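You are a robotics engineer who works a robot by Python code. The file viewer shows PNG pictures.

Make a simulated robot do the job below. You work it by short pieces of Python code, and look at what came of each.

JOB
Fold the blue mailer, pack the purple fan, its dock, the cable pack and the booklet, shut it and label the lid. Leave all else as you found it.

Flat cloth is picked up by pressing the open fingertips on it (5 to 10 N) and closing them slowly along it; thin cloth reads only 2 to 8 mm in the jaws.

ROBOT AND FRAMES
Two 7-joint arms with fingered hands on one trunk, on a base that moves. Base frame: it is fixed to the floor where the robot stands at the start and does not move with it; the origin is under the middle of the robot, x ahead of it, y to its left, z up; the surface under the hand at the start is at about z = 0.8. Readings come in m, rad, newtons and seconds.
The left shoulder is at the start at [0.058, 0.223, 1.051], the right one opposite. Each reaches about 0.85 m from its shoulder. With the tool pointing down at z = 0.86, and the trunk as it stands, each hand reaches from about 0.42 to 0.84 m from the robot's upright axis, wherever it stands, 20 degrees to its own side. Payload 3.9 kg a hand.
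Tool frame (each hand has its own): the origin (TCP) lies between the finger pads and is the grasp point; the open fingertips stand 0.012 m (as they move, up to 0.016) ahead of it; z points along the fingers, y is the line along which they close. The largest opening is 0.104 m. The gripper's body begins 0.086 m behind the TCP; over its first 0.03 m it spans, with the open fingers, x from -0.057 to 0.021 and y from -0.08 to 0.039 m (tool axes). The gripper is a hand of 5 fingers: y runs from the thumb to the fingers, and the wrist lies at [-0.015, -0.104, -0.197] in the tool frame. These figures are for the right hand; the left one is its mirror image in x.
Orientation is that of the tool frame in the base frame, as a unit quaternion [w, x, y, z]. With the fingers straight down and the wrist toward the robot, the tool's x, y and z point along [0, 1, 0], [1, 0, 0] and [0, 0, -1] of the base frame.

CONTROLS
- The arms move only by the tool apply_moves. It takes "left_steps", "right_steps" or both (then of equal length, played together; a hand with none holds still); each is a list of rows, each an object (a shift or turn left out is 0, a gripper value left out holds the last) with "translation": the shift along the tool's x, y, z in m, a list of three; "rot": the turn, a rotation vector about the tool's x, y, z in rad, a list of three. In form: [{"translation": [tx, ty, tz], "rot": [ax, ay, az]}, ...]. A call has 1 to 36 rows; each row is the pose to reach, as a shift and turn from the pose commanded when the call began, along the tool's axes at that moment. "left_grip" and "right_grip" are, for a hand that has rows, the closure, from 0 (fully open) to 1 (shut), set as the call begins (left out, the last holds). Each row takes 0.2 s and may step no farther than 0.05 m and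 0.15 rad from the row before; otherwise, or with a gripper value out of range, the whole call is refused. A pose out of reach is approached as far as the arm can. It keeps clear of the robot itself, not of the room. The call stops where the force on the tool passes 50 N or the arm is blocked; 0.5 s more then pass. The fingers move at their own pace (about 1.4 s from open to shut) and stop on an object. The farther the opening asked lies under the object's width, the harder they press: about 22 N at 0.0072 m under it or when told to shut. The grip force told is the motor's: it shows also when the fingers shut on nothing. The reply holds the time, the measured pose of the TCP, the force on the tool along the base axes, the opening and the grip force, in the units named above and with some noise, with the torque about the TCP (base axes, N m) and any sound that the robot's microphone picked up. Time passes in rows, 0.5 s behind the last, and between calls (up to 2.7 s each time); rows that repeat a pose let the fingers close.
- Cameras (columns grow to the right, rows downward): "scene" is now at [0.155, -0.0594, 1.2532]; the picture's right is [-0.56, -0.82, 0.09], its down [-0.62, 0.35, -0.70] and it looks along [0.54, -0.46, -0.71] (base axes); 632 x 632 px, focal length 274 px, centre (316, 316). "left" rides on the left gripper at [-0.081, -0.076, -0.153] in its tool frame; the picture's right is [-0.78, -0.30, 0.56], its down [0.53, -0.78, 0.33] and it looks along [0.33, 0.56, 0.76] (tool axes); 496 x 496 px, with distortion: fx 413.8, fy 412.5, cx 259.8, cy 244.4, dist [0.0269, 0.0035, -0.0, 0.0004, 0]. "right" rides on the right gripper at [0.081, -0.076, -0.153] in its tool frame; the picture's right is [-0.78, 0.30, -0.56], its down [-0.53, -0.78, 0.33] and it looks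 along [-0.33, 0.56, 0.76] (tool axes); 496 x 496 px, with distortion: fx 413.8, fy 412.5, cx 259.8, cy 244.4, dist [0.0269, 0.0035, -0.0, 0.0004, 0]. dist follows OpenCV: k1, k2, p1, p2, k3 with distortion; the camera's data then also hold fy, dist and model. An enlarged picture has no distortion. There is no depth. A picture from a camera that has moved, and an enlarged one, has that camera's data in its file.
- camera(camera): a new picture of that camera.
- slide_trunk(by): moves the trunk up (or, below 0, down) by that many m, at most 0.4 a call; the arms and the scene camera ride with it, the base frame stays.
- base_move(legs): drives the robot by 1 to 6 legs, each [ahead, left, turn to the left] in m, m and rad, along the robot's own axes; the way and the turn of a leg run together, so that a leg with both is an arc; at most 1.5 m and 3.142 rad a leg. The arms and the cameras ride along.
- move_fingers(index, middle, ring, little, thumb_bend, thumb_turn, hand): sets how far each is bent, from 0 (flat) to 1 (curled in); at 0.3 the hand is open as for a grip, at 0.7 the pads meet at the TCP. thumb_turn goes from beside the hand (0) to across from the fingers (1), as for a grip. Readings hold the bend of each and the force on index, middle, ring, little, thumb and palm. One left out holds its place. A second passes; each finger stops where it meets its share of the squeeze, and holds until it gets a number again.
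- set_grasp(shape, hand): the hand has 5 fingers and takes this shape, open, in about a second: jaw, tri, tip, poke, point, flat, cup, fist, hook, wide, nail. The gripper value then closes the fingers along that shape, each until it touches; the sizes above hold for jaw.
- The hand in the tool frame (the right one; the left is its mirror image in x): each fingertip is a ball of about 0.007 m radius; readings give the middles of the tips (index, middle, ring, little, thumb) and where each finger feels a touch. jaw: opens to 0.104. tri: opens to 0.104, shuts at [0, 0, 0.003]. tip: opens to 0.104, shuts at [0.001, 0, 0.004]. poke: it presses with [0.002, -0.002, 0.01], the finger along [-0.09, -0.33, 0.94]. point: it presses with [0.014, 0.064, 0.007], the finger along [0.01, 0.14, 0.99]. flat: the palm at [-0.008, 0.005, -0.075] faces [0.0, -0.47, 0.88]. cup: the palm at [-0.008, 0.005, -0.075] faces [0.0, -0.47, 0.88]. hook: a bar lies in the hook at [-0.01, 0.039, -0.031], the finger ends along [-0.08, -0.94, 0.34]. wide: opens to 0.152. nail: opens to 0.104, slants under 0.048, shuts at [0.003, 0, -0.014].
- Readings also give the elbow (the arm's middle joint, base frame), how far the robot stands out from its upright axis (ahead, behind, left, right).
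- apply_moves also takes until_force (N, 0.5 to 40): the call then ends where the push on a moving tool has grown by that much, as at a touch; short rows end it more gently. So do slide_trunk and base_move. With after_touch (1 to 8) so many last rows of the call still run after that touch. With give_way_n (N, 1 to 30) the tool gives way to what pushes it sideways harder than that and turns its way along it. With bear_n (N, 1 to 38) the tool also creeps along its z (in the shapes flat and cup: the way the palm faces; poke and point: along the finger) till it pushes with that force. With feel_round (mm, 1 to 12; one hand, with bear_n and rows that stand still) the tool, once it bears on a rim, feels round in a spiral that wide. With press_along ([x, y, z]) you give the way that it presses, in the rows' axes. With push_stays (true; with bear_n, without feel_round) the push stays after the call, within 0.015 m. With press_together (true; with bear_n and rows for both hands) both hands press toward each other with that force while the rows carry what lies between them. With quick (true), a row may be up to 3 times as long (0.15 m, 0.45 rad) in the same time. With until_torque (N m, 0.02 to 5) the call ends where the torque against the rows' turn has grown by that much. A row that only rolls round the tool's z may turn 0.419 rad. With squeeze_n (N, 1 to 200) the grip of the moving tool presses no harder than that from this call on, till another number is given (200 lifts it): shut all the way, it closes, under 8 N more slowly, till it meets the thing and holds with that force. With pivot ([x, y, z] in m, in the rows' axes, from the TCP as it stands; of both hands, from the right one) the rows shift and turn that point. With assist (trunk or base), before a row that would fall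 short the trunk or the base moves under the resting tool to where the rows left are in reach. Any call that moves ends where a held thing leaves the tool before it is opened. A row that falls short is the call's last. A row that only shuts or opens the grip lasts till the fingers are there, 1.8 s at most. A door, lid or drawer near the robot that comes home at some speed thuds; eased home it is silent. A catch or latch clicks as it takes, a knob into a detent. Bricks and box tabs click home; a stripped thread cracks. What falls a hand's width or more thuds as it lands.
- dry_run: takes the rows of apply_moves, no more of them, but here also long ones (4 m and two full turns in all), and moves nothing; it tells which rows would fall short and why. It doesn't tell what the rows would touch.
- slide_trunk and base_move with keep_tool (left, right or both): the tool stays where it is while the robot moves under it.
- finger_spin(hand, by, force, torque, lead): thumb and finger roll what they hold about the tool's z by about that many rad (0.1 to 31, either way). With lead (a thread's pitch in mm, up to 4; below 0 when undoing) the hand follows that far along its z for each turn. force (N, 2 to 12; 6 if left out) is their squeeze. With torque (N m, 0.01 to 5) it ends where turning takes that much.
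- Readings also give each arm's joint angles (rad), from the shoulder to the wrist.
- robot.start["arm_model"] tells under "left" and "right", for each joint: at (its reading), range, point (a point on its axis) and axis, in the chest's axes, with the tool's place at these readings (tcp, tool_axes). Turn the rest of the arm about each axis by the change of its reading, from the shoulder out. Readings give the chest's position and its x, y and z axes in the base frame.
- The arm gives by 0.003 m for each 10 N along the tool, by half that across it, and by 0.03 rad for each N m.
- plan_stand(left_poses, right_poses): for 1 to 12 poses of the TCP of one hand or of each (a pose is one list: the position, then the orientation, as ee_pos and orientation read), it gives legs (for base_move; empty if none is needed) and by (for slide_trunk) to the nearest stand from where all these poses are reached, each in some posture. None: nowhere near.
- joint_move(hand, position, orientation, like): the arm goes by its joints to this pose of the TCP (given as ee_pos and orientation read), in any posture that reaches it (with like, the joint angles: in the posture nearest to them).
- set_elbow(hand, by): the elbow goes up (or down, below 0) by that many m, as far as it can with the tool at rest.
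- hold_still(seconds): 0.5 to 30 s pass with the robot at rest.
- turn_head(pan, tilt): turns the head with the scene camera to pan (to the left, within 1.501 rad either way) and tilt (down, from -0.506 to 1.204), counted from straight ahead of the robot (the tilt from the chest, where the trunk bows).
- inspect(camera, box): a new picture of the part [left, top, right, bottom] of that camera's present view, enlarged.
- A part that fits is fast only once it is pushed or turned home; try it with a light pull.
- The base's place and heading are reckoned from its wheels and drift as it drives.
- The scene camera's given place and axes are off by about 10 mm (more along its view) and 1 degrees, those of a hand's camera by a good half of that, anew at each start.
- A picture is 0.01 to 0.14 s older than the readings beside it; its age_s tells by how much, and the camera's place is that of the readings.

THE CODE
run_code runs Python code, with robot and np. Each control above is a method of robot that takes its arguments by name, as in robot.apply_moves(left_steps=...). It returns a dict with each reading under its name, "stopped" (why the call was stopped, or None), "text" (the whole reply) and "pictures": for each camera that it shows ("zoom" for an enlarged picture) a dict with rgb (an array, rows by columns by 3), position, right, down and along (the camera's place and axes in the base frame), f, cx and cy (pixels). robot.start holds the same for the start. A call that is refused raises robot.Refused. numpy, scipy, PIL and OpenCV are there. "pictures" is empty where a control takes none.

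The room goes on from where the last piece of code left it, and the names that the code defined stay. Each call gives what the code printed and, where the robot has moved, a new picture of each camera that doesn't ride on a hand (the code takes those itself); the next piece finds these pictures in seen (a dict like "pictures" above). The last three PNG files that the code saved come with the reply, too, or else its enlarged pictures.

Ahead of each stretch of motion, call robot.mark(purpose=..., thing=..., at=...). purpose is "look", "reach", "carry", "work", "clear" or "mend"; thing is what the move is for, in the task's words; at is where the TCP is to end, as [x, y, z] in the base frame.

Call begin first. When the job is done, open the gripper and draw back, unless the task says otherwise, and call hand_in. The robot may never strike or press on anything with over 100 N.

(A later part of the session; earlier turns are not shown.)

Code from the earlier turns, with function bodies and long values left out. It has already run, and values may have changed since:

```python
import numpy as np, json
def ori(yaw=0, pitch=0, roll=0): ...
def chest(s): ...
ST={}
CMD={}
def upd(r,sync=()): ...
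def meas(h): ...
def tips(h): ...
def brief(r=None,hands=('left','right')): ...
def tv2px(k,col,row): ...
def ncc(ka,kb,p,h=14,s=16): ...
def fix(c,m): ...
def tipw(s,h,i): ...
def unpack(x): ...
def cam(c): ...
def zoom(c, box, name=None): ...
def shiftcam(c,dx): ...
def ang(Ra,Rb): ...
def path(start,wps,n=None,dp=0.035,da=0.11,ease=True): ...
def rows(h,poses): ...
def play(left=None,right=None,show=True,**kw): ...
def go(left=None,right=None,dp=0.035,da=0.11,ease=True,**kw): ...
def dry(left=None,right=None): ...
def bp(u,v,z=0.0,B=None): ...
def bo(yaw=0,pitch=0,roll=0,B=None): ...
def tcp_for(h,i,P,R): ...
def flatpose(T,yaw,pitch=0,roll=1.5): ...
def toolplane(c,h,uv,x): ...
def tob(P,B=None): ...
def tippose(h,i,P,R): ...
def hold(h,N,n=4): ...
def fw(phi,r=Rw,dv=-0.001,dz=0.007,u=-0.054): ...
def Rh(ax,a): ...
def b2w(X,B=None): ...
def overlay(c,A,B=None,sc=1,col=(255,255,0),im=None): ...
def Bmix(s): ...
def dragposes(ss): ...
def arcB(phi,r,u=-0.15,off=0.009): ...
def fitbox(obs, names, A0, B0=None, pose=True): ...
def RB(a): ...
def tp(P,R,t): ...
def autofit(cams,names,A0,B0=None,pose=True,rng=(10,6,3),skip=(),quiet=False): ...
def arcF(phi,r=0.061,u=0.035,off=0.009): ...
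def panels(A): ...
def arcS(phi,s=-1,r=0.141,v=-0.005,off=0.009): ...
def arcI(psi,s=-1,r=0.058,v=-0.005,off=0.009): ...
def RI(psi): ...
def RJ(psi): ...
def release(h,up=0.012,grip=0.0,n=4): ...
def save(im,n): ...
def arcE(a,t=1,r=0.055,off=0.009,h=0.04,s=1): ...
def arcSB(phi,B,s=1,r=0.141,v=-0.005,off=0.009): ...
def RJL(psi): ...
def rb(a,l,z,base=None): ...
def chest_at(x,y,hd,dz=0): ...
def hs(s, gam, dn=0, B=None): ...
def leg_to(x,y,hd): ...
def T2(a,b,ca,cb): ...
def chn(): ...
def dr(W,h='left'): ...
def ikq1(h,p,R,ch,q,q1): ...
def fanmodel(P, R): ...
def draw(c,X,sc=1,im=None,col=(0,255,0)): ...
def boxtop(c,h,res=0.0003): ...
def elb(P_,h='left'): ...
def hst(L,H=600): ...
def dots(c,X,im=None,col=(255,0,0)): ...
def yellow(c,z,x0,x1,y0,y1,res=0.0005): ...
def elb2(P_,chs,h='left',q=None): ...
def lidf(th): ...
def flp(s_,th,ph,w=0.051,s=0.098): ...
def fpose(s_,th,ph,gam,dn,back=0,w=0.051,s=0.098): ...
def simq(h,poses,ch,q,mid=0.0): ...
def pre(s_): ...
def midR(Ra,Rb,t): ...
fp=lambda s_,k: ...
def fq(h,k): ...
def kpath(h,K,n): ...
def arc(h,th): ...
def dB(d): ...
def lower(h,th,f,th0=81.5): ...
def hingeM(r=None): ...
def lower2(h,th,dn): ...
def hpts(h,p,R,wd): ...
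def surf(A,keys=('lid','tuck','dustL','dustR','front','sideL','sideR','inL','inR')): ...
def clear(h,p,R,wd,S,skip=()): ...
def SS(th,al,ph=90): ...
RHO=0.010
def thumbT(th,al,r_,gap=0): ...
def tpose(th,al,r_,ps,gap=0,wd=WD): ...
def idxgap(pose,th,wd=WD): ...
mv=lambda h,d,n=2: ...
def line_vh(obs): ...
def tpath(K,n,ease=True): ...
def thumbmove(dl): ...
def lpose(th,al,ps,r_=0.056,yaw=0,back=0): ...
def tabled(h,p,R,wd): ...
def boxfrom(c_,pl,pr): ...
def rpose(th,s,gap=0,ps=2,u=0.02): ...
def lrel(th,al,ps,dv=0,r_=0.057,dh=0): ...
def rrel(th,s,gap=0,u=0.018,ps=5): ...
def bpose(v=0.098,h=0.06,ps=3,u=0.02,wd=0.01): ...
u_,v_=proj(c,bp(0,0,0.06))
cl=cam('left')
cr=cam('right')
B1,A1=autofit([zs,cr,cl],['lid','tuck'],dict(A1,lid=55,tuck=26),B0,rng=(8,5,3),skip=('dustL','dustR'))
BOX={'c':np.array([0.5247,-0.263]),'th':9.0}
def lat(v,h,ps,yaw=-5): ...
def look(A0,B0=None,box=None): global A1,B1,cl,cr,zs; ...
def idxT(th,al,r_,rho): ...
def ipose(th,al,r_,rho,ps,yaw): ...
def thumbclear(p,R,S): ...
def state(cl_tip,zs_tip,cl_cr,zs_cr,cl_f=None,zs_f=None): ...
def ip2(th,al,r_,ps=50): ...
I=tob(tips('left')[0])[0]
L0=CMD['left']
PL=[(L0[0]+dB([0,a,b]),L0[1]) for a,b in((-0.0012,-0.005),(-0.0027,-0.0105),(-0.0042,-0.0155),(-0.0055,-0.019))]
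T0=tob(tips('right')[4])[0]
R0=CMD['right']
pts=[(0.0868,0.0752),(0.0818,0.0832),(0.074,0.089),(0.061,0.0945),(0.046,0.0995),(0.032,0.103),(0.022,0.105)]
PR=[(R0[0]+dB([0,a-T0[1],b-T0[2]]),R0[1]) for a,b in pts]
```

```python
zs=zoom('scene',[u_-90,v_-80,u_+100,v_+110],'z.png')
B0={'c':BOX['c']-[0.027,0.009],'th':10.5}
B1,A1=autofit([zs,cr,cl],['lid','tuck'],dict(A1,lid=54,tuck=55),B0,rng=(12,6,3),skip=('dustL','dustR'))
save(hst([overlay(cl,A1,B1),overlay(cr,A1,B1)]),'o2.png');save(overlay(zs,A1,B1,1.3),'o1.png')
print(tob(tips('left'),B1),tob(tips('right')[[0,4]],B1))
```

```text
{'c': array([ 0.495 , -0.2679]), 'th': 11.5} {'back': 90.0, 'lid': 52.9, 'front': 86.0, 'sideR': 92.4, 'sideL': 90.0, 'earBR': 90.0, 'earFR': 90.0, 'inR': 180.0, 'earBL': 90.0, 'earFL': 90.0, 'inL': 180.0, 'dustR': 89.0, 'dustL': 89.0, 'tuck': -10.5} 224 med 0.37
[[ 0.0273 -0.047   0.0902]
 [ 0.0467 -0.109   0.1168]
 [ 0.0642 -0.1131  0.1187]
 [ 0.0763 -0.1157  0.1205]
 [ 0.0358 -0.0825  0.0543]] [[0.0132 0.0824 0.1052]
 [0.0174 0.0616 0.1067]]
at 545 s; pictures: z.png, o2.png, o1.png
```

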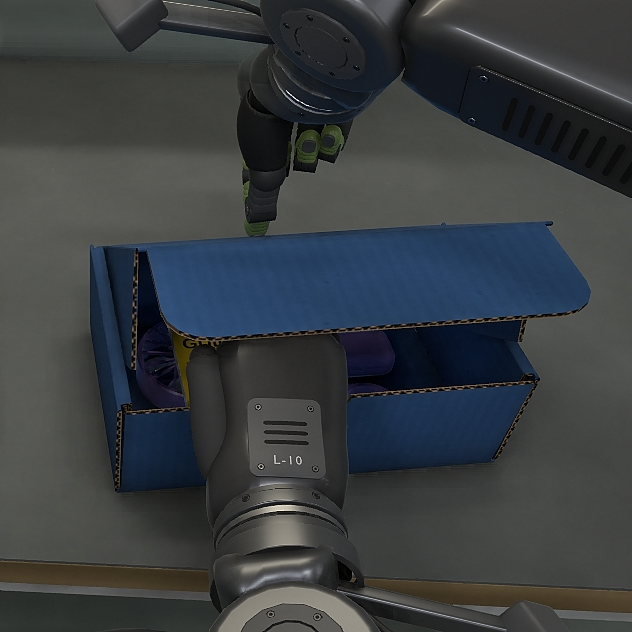

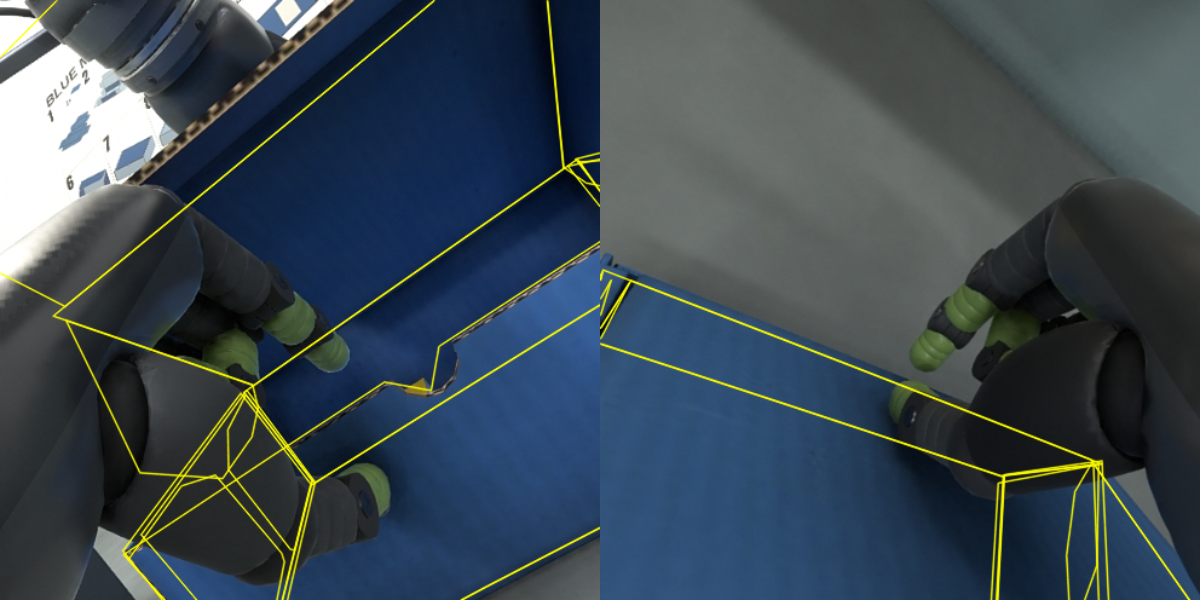

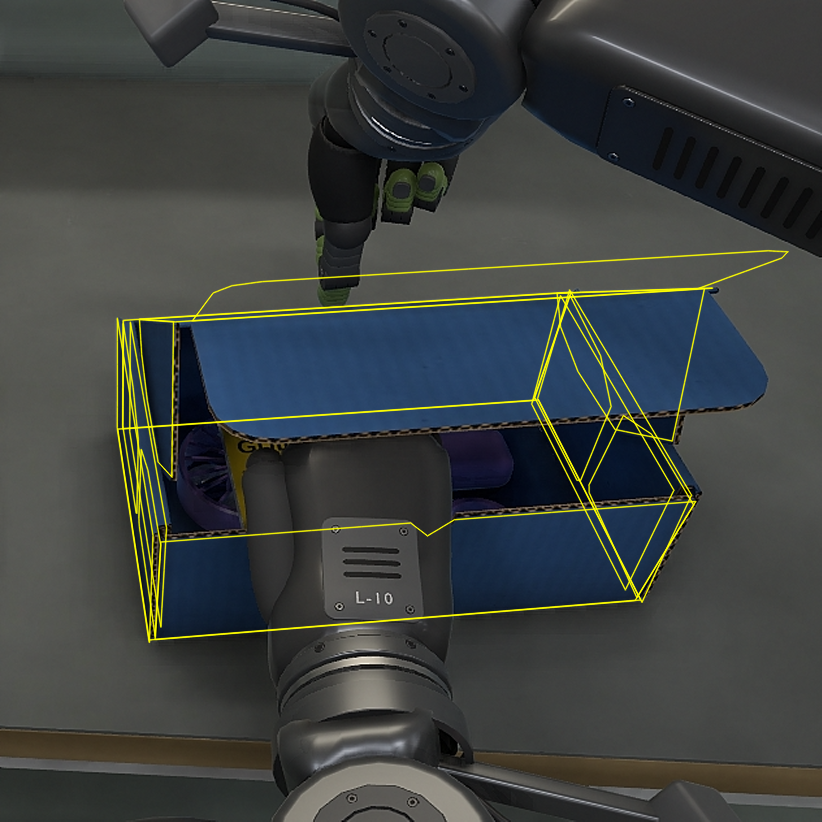

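```python
BOX={'c':np.array([0.496,-0.268]),'th':11.5};HV=0.076
def contacts(th,al,r_,d,gt=0,gi=0,rho=0.0085):
    t=np.radians(th);T=thumbT(th,al,r_,rho-RHO+gt);C=thumbT(th,al,0,-RHO)
    I=C+d*np.array([np.cos(t),-np.sin(t)])+(rho+gi)*np.array([np.sin(t),np.cos(t)])
    return T,I
def spose(T,I,u=0.0):
    D=np.hypot(*(I-T));ps=np.degrees(np.arctan2(*(I-T)[::-1]));M=(T+I)/2
    return tp(bp(u,*M),bo(0,ps),[0,0,0.003]),D,ps
w,D,ps=spose(*contacts(38,50,0.040,0.064,0.008,0.008));print(tob(w[0]),D,ps)
wpre=(w[0]+[0,0,0.018],w[1])
R0=CMD['right']
WR=[(R0[0]+dB([-0.004,0.012,0.035]),R0[1]),(bp(0.005,0.025,0.195),midR(R0[1],w[1],0.5)),wpre]
L0=CMD['left']
WL=[(L0[0]+dB([0,-0.035,0.005]),L0[1]),(L0[0]+dB([0.005,-0.08,0.008]),ori(3,53)),(np.array([0.33,-0.135,0.925]),ori(-5,56))]
n=12
PR=path(R0,WR,n=n);PL=[L0]+path(L0,WL,n=n-1)
S=SS(37,47)
o,q=simq('right',PR,chn(),np.array(ST['right_joint angles']));print(np.round(o[-1],2))
o,q=simq('left',PL,chn(),np.array(ST['left_joint angles']));print(np.round(o[-1],2))
for i,(a,b) in enumerate(zip(PL,PR)):
    wd=min(0.104,0.014+0.015*(i+1.5));X,rl=hpts('left',*a,0.03);XR,rr_=hpts('right',*b,wd)
    print(clear('right',*b,wd,S),clear('left',*a,0.03,{kk:S[kk] for kk in('front','sideL')}),round((np.linalg.norm(X[:,None]-XR,axis=2)-rl[:,None]-rr_).min(),3))
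```

```text
[[ 0.     -0.0311  0.164 ]] 0.10867676493577223 -18.355227752252713
[ 1.75  0.54 -1.31  1.45  1.36 -1.64  0.77  0.26 -0.53  1.12  0.43 -0.3   1.2   0.    0.  ]
[ 0.91  0.49 -1.47  2.36 -0.74 -1.55  1.31  0.12  0.2   0.88  0.11 -0.1   0.95  0.    0.  ]
(-0.0016, 'lid', 4) (-0.0053, 'front', 4) 0.071
(0.0062, 'lid', 4) (-0.0008, 'front', 4) 0.088
(0.0125, 'lid', 4) (0.0103, 'front', 0) 0.104
(0.018, 'lid', 4) (0.0197, 'front', 0) 0.12
(0.0215, 'lid', 4) (0.0382, 'front', 0) 0.132
(0.0238, 'lid', 4) (0.0455, 'front', 0) 0.13
(0.0242, 'tuck', 4) (0.0499, 'front', 0) 0.125
(0.0243, 'tuck', 4) (0.053, 'front', 0) 0.121
(0.0274, 'tuck', 4) (0.0553, 'front', 0) 0.119
(0.0297, 'tuck', 4) (0.0572, 'front', 0) 0.125
(0.0298, 'tuck', 4) (0.0604, 'front', 0) 0.137
(0.0237, 'lid', 0) (0.0696, 'front', 4) 0.153
at 545 s; pictures: none, as the robot has not moved
```

```python
robot.mark(purpose='mend',thing='lid tuck of the mailer (slipped off the finger)',at=[float(x) for x in wpre[0]])
r=play(left=PL[:2],right=PR[:2],show=False);CMD['left']=PL[1];CMD['right']=PR[1]
r=play(left=PL[2:],right=PR[2:],right_grip=0.0,squeeze_n=200);CMD['left']=PL[-1];CMD['right']=PR[-1]
cl=cam('left');cr=cam('right');ZB=[u_-90,v_-80,u_+100,v_+110];zs=zoom('scene',ZB,'z.png')
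B1,A1=autofit([zs,cr,cl],['lid'],dict(A1,lid=52,tuck=52),BOX,rng=(10,6,3),skip=('dustL','dustR','tuck'))
save(hst([overlay(cl,A1,B1),overlay(cr,A1,B1)]),'o2.png');save(overlay(zs,A1,B1,1.3),'o1.png')
print(tob(tips('right')[[0,4]],B1),ST['right_fingertips'])
```

```text
> left joints allow a turn about the tool's z of: [2.443, -1.396]
  > right joints allow a turn about the tool's z of: [1.745, -1.745]
  > stops so far: 1
left p [ 0.3282 -0.1333  0.9244] F [0.3, 0.3, -0.5] w 0.0337 ff [0.0, 0.0, 0.1, 0.1, 0.0, 0.1] q [0.899, 0.504, -1.471, 2.367, -0.754, -1.538, 1.316]
right p [ 0.4641 -0.2738  0.9814] F [-0.3, -1.0, -0.7] w 0.0973 ff [0.0, 0.0, 0.0, 0.0, 0.0, 0.1] q [1.733, 0.536, -1.285, 1.457, 1.333, -1.656, 0.778]
{'c': array([ 0.4941, -0.268 ]), 'th': 11.7} {'back': 90.0, 'lid': 50.2, 'front': 86.0, 'sideR': 92.4, 'sideL': 90.0, 'earBR': 90.0, 'earFR': 90.0, 'inR': 180.0, 'earBL': 90.0, 'earFL': 90.0, 'inL': 180.0, 'dustR': 89.0, 'dustL': 89.0, 'tuck': 52.0} 288 med 0.68
[[-0.0002  0.0223  0.1579]
 [ 0.0016 -0.0872  0.1956]] [[0.0, 0.0567, 0.003], [-0.0093, -0.004, -0.0475], [-0.0255, -0.0075, -0.0561], [-0.0367, -0.0096, -0.0618], [0.0005, -0.0591, 0.0016]]
at 550 s; pictures: scene, z.png, o2.png, o1.png
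```

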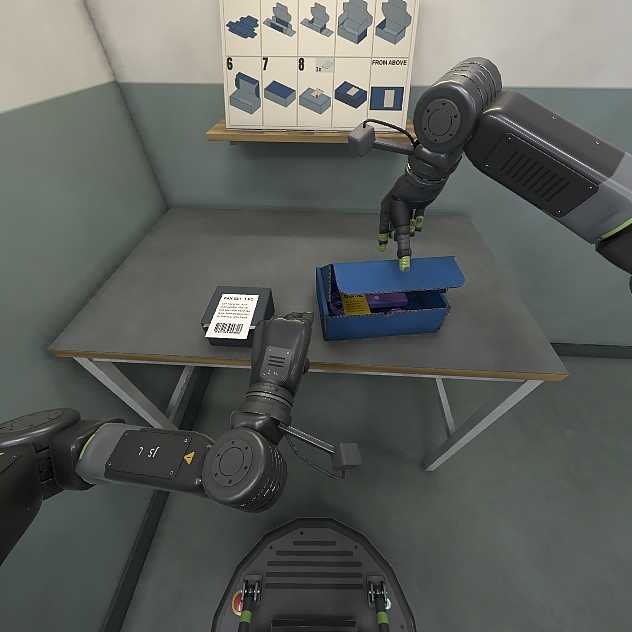

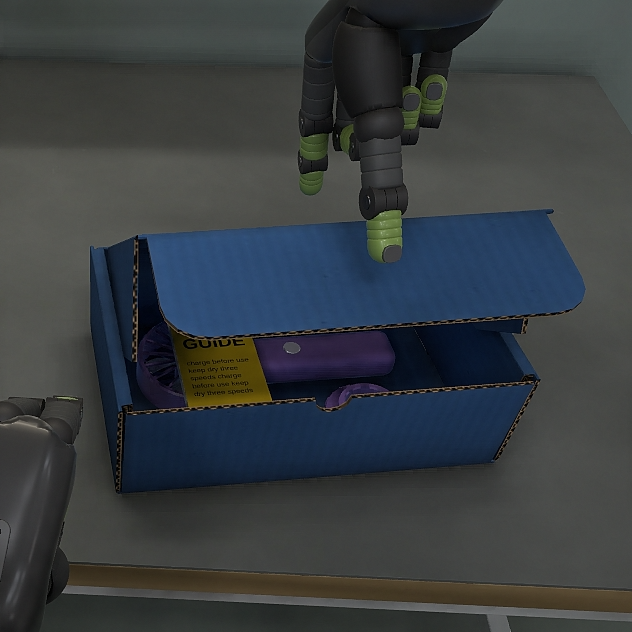

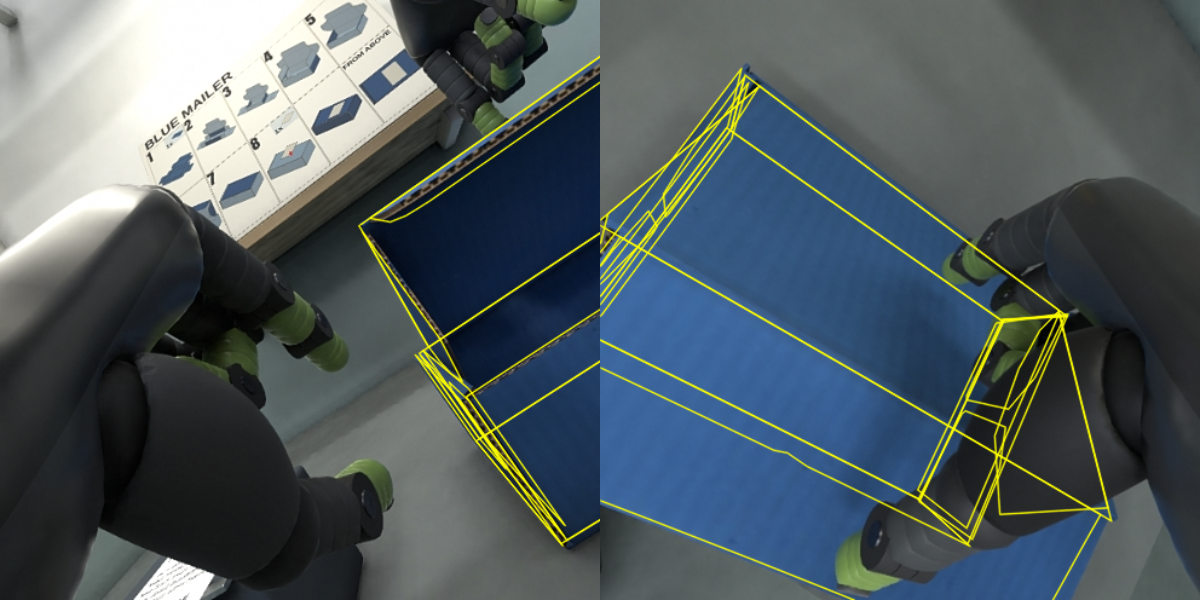

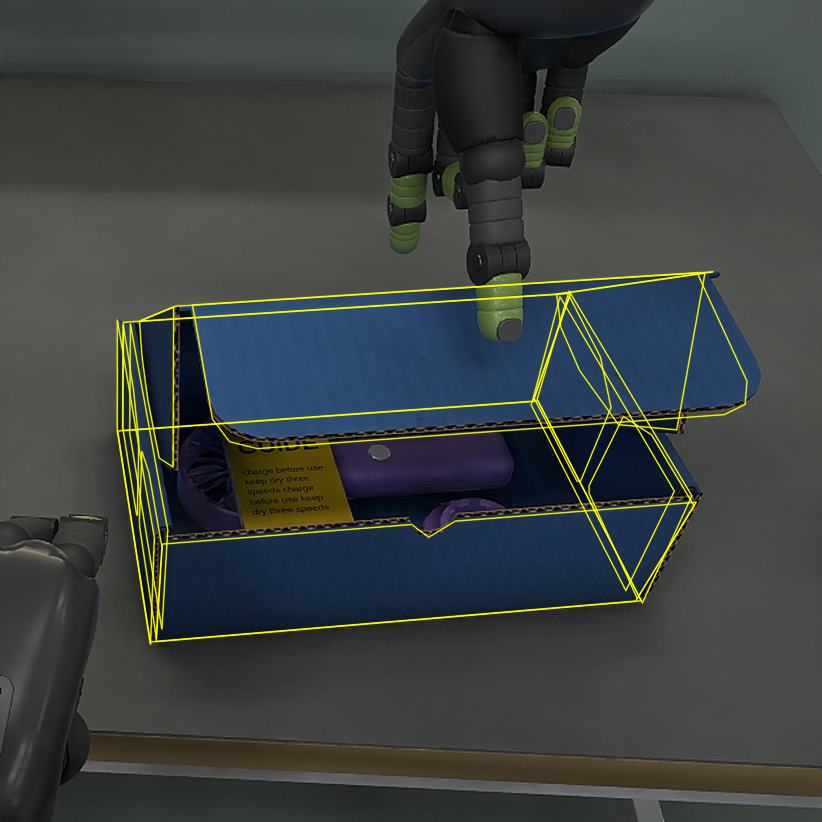

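```python
BOX={'c':np.array([0.4945,-0.2685]),'th':11.7};HV=0.076
from scipy.optimize import brentq
def solve_d(th,al,r_,D,gt,gi): return brentq(lambda d:np.hypot(*np.subtract(*contacts(th,al,r_,d,gt,gi)))-D,0.02,0.14)
def spose2(th,al,r_,gt,gi,u=0.0):
    F=np.array(ST['right_fingertips']);Tt,It=F[4],F[0];D=np.linalg.norm((It-Tt)[1:])
    d=solve_d(th,al,r_,D,gt,gi);T,I=contacts(th,al,r_,d,gt,gi)
    ps=np.degrees(np.arctan2(*(I-T)[::-1])+np.arctan2((It-Tt)[2],(It-Tt)[1]))
    return tp(bp(u,*T),bo(0,ps),Tt),d,ps
KK=[(39.5,49,.046,.008,.014),(39.5,52,.046,0,.010),(39.3,59,.045,0,.008),(39,66,.044,0,.006),(38.6,73,.043,0,.003),(38.2,78,.0425,0,.001),(38,81,.042,0,-.001)]
PR=[]
for x in KK:
    w,d,ps=spose2(*x);PR.append(w);print(x,np.round(tob(w[0])[0],4),round(d,3),round(ps,1))
print(tob(CMD['right'][0]),tob(meas('right')[0]))
robot.mark(purpose='work',thing='lid tuck of the mailer',at=[float(x) for x in PR[-1][0]])
r=play(right=PR);CMD['right']=PR[-1];hingeM()
look(dict(lid=52,tuck=80),box=ZB);print(ST['right_touch'])
```

```text
(39.5, 49, 0.046, 0.008, 0.014) [-0.0005 -0.0292  0.1682] 0.063 -15.2
(39.5, 52, 0.046, 0, 0.01) [-0.0005 -0.0275  0.1596] 0.07 -13.5
(39.3, 59, 0.045, 0, 0.008) [-0.0005 -0.0261  0.1545] 0.074 -12.6
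(39, 66, 0.044, 0, 0.006) [-0.0005 -0.0243  0.1493] 0.078 -12.0
(38.6, 73, 0.043, 0, 0.003) [-0.0005 -0.0222  0.1434] 0.084 -12.3
(38.2, 78, 0.0425, 0, 0.001) [-0.0005 -0.0207  0.1391] 0.088 -12.3
(38, 81, 0.042, 0, -0.001) [-0.0005 -0.0196  0.1363] 0.091 -13.0
[[ 0.0003 -0.0295  0.182 ]] [[ 0.001  -0.0308  0.1786]]
  > right joints allow a turn about the tool's z of: [1.92, -1.92]
  > stops so far: 1
left p [ 0.328  -0.1341  0.9229] F [0.1, 0.0, 0.3] w 0.0337 ff [0.1, 0.0, 0.0, 0.0, 0.1, 0.0] q [0.899, 0.503, -1.471, 2.365, -0.754, -1.536, 1.316]
right p [ 0.4743 -0.2734  0.9396] F [-0.4, -1.4, 2.8] w 0.0997 ff [1.8, 0.1, 0.0, 0.0, 1.9, 0.0] q [1.658, 0.583, -1.328, 1.548, 1.227, -1.515, 0.822]
left F(u,v,h) [-0.   0.1  0.3] M 0.068 0.016 [ 0.02  0.02 -0.01]
right F(u,v,h) [-1.3 -0.7  2.8] M 0.232 -0.084 [ 0.03 -0.08  0.02]
total 0.231
L [[0.1584, -0.12, 0.1318], [0.1698, -0.1493, 0.0933]] [None, [0.0098, 0.0396, -0.0785], None, None, [0.0024, -0.0269, 0.0067]] 
R [[-0.0012, 0.0347, 0.1217], [-0.0006, -0.0796, 0.1502]]
[[-0.0004, 0.0548, 0.008], None, None, None, [0.0004, -0.0558, 0.005]]
at 552 s; pictures: scene, z.png, o2.png, o1.png
```

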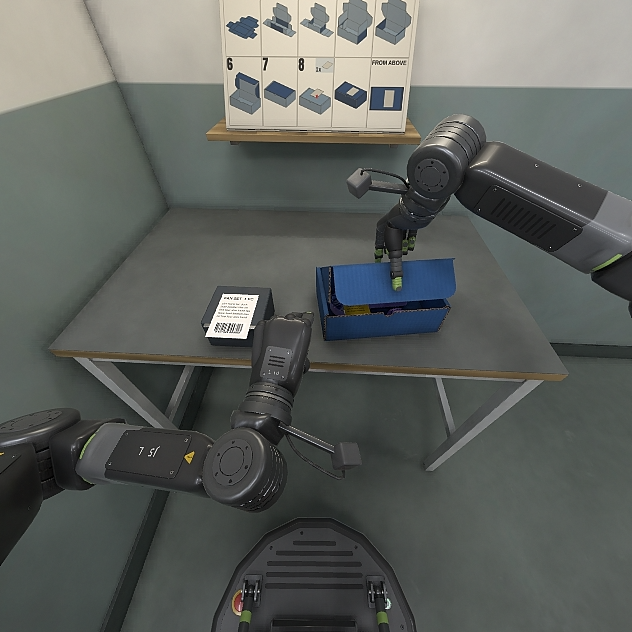

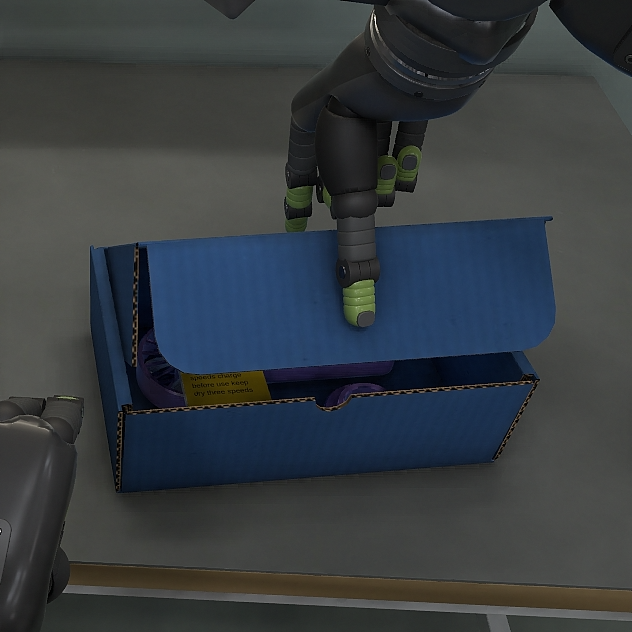

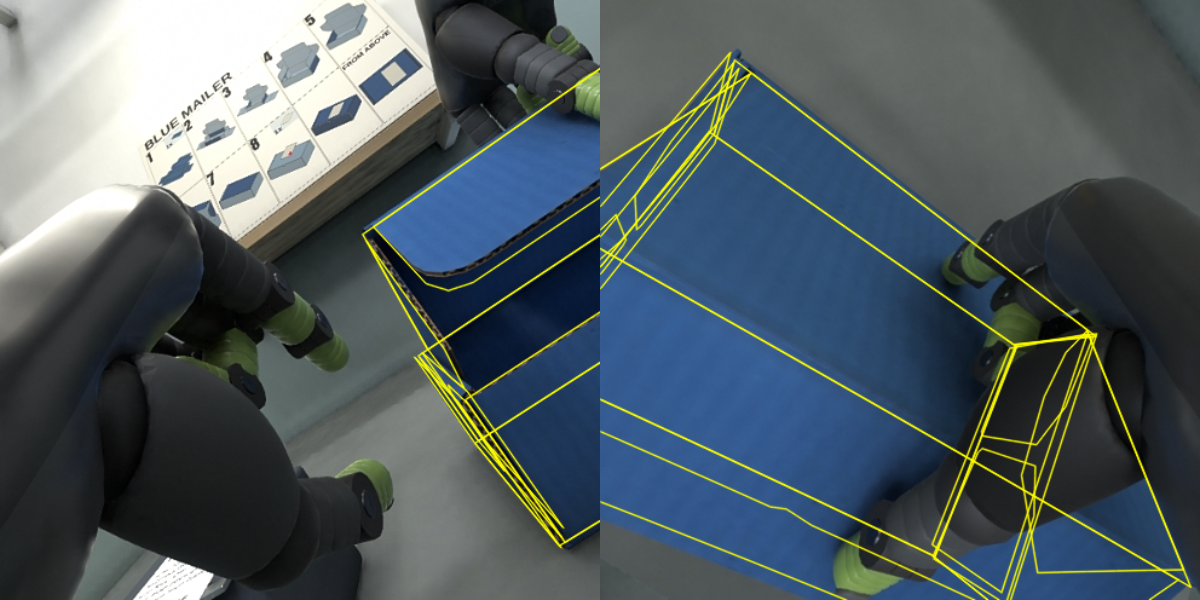

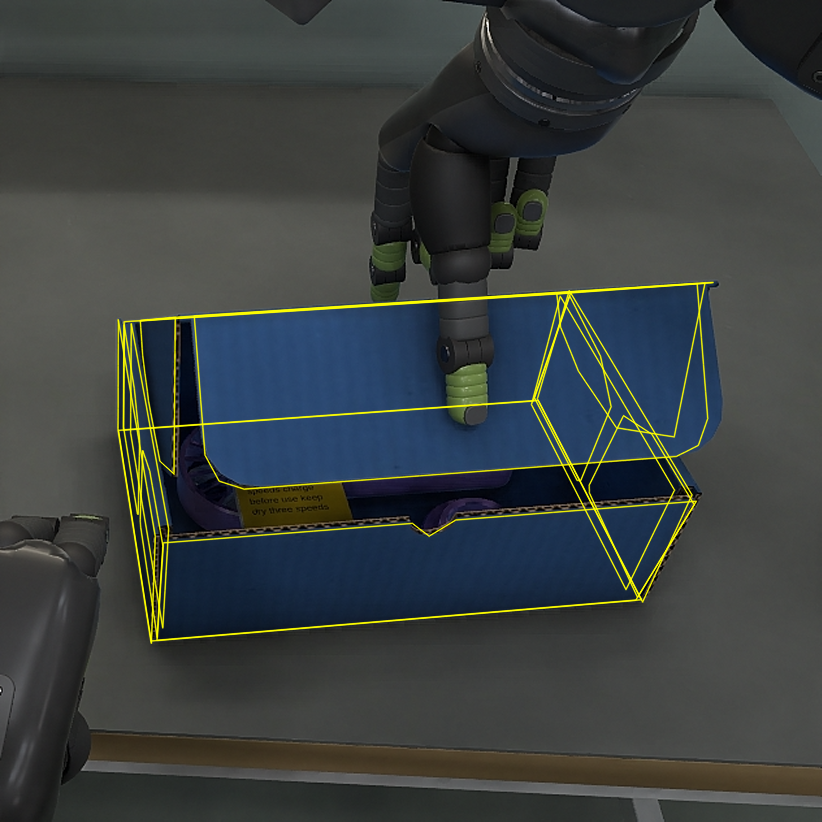

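```python
def Dgrip(D): return float(np.clip((0.118-D)/0.103,0,1))
def straddle(th,al,r_,d,n=2,dD=0.0,gi=0.0,gt=0.0,show=True):
    T,I=contacts(th,al,r_,d,gt,gi,rho=0.0075);w,D,ps=spose(T,I)
    P_=path(CMD['right'],[w],n=n,ease=False)
    r=play(right=P_,right_grip=Dgrip(D+dD),show=False);CMD['right']=P_[-1]
    print(th,al,'plan',np.round(T,4),np.round(I,4),round(D,4),round(ps,1),'got',np.round(tob(tips('right')[[4,0]])[:,1:],4).tolist(),ST['right_finger forces'],ST['right_force'],r['stopped'])
straddle(37.5,86,0.0425,0.0895,dD=-0.001,gi=-0.0005)
straddle(37,95,0.042,0.089,dD=-0.002,gi=-0.001)
look(dict(lid=53,tuck=95),box=ZB)
```

```text
37.5 86 plan [-0.0756  0.1425] [0.0335 0.1205] 0.1113 -11.4 got [[-0.0744, 0.1387], [0.0282, 0.1176]] [4.5, 0.0, 0.0, 0.0, 3.2, 0.0] [2.3, -0.9, 2.2] None
37 95 plan [-0.0712  0.1367] [0.0324 0.12  ] 0.1049 -9.2 got [[-0.0737, 0.1364], [0.0275, 0.1185]] [3.2, 0.1, 0.1, 0.0, 3.7, 0.0] [-0.2, -0.6, 4.2] None
L [[0.1582, -0.1197, 0.1316], [0.1696, -0.1491, 0.0931]] [None, [0.0098, 0.0396, -0.0785], None, None, [0.0024, -0.0269, 0.0067]] 
R [[0.0008, 0.0275, 0.1185], [0.0007, -0.0737, 0.1364]]
at 554 s; pictures: scene, z.png, o2.png, o1.png
```

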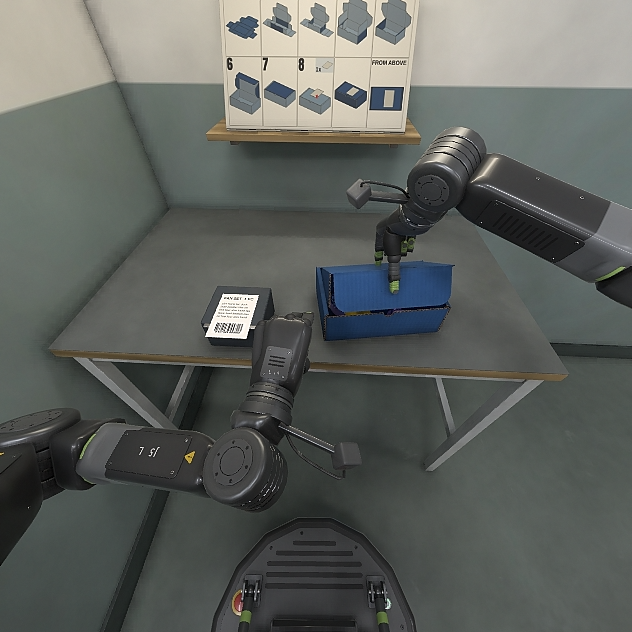

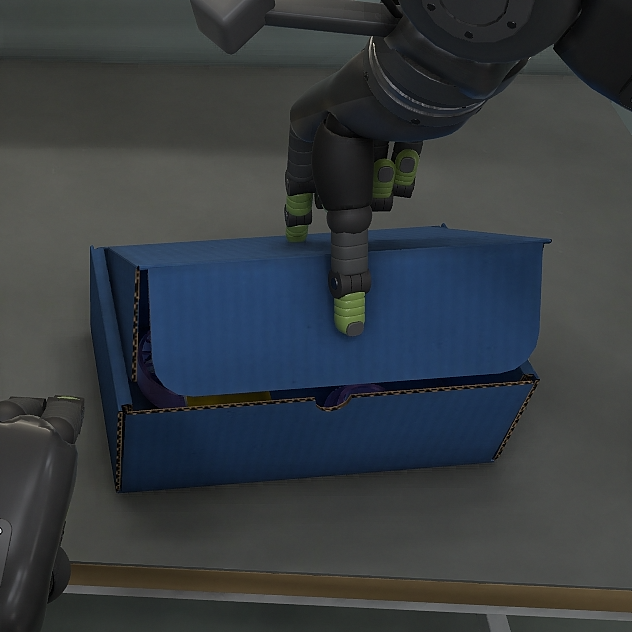

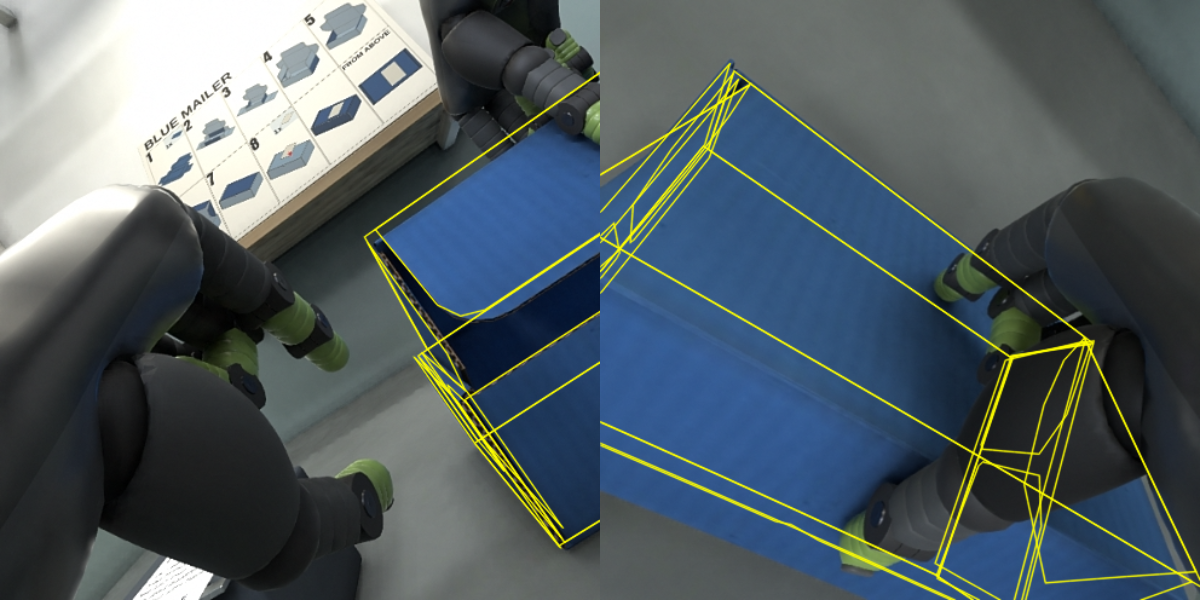

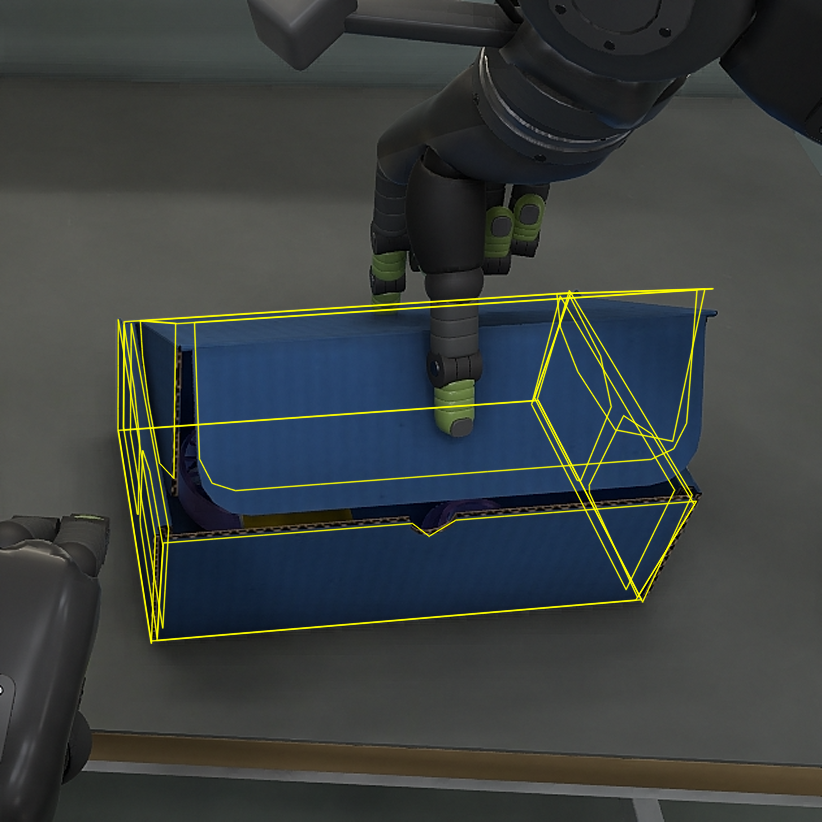

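```python
state((550,285),(300,390),(470,179),(230,262),(540,352),(230,405))
def rd(th,al):
    t=np.radians(th);a=np.radians(th-al);C=thumbT(th,al,0,-RHO);X=tob(tips('right')[[4,0]])[:,1:]-C
    print('thumb r %.4f rho %.4f  index d %.4f rho %.4f'%(X[0]@[-np.cos(a),np.sin(a)],X[0]@[np.sin(a),np.cos(a)],X[1]@[np.cos(t),-np.sin(t)],X[1]@[np.sin(t),np.cos(t)]))
rd(32.5,92);print(tob(CMD['right'][0]),tob(meas('right')[0]),ST['right_fingertips'])
```

```text
tip [-0.0927  0.1017] crease [-0.0493  0.1599] theta 32.8 alpha 86.1 len 0.1492 0.0725
front top [-0.0768  0.0759]
thumb r 0.0317 rho 0.0097  index d 0.0864 rho 0.0073
[[-0.     -0.0189  0.1313]] [[ 0.0009 -0.0199  0.1308]] [[0.0002, 0.0488, 0.0048], [-0.0088, -0.0042, -0.0529], [-0.0252, -0.0059, -0.0603], [-0.0371, -0.008, -0.0652], [-0.0004, -0.054, 0.0028]]
at 554 s; pictures: none, as the robot has not moved
```

```python
print(ST['right_bend'])
r=upd(robot.move_fingers(thumb_bend=0.445,index=0.365,hand='right'));brief(r,('right',));print(ST['right_bend'])
look(dict(lid=57,tuck=103),box=ZB)
```

```text
[0.35, 0.96, 0.98, 0.99, 0.32, 0.98]
  > stops so far: 1
right p [ 0.4764 -0.2714  0.9314] F [0.7, -1.1, 2.2] w 0.088 ff [4.4, 0.1, 0.0, 0.1, 3.8, 0.0] q [1.637, 0.609, -1.333, 1.613, 1.159, -1.466, 0.864]
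[0.35, 0.96, 0.98, 0.99, 0.39, 0.98]
L [[0.1581, -0.1195, 0.1316], [0.1695, -0.1489, 0.0931]] [None, [0.0098, 0.0396, -0.0785], None, None, [0.0024, -0.0269, 0.0067]] 
R [[0.0059, 0.0348, 0.1182], [0.002, -0.0675, 0.1339]]
at 555 s; pictures: scene, z.png, o2.png, o1.png
```

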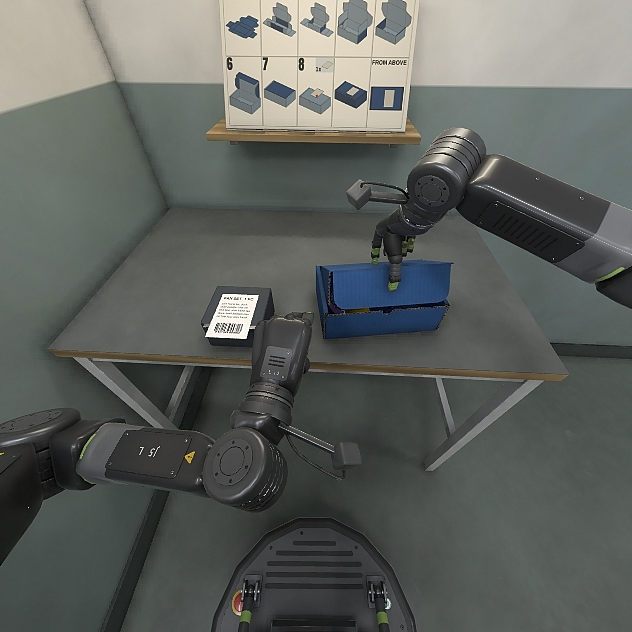

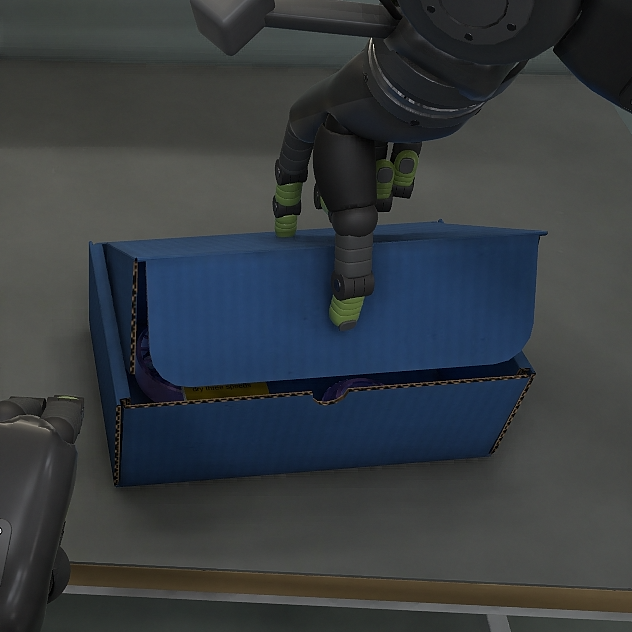

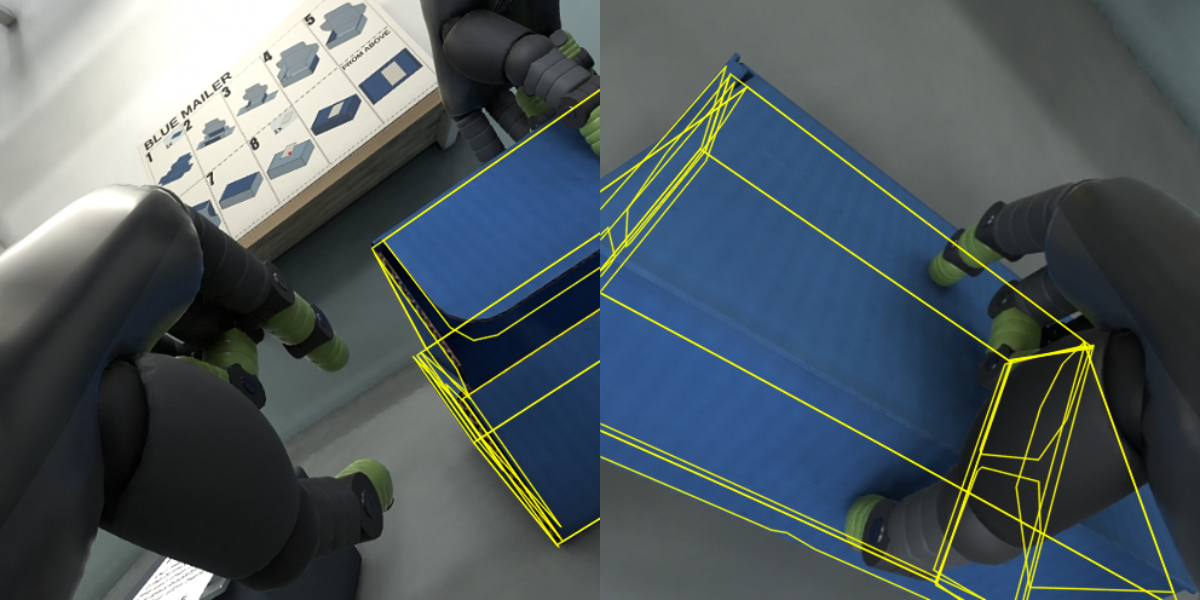

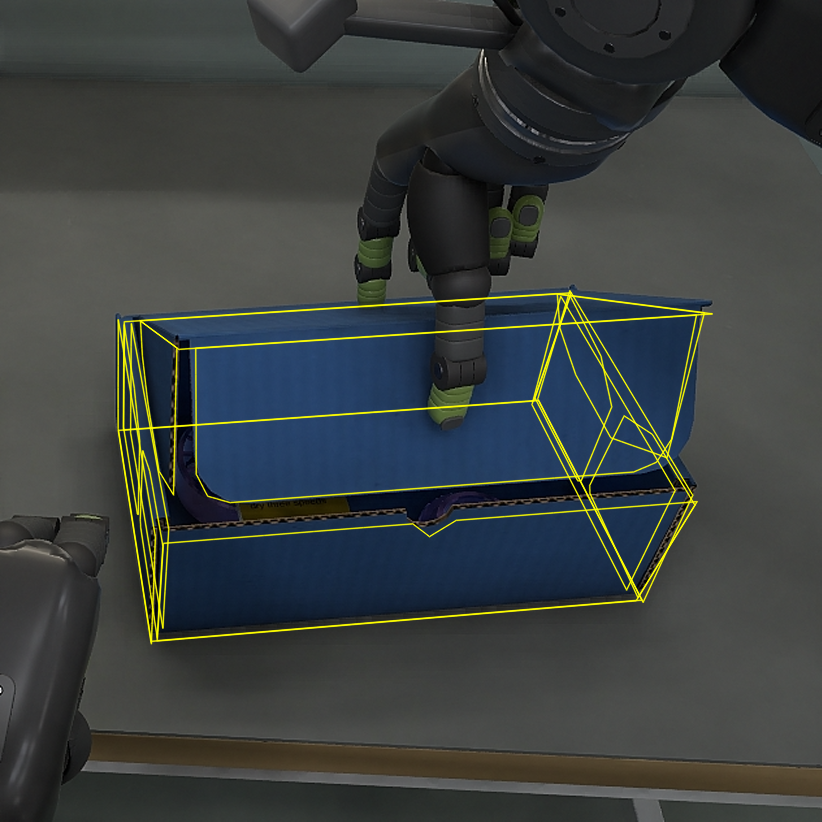

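```python
def straddle(th,al,r_,d,n=2,dD=0.0,gi=0.0,gt=0.0,yo=-0.003,dv=0.0):
    T,I=contacts(th,al,r_,d,gt,gi,rho=0.008);D=np.hypot(*(I-T));ps=np.degrees(np.arctan2(*(I-T)[::-1]))+1.1
    w=tp(bp(0,(T+I)[0]/2+dv,(T+I)[1]/2),bo(0,ps),[0,yo,0.004])
    P_=path(CMD['right'],[w],n=n,ease=False)
    r=play(right=P_,right_grip=Dgrip(D+dD),show=False);CMD['right']=P_[-1]
    print(th,al,'plan',np.round(T,4),np.round(I,4),round(D,4),round(ps,1),'got',np.round(tob(tips('right')[[4,0]])[:,1:],4).tolist(),ST['right_finger forces'],ST['right_force'],r['stopped'])
straddle(33.5,105,0.033,0.087,dD=-0.001,dv=0.002)
look(dict(lid=56.5,tuck=103),box=ZB);print(ST['right_fingertips'])
```

```text
33.5 105 plan [-0.0659  0.1322] [0.0291 0.1196] 0.0959 -6.4 got [[-0.0671, 0.1305], [0.0362, 0.1173]] [0.0, 0.0, 0.0, 0.0, 3.8, 0.0] [-3.5, -1.6, 2.0] None
L [[0.158, -0.1196, 0.1317], [0.1694, -0.149, 0.0932]] [None, [0.0098, 0.0396, -0.0785], None, None, [0.0024, -0.0269, 0.0067]] 
R [[0.0072, 0.0362, 0.1173], [0.0029, -0.0671, 0.1305]]
[[0.0057, 0.0523, 0.0035], [-0.0088, -0.0042, -0.0529], [-0.0252, -0.0059, -0.0603], [-0.0371, -0.008, -0.0652], [0.0014, -0.0518, 0.0026]]
at 556 s; pictures: scene, z.png, o2.png, o1.png
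```

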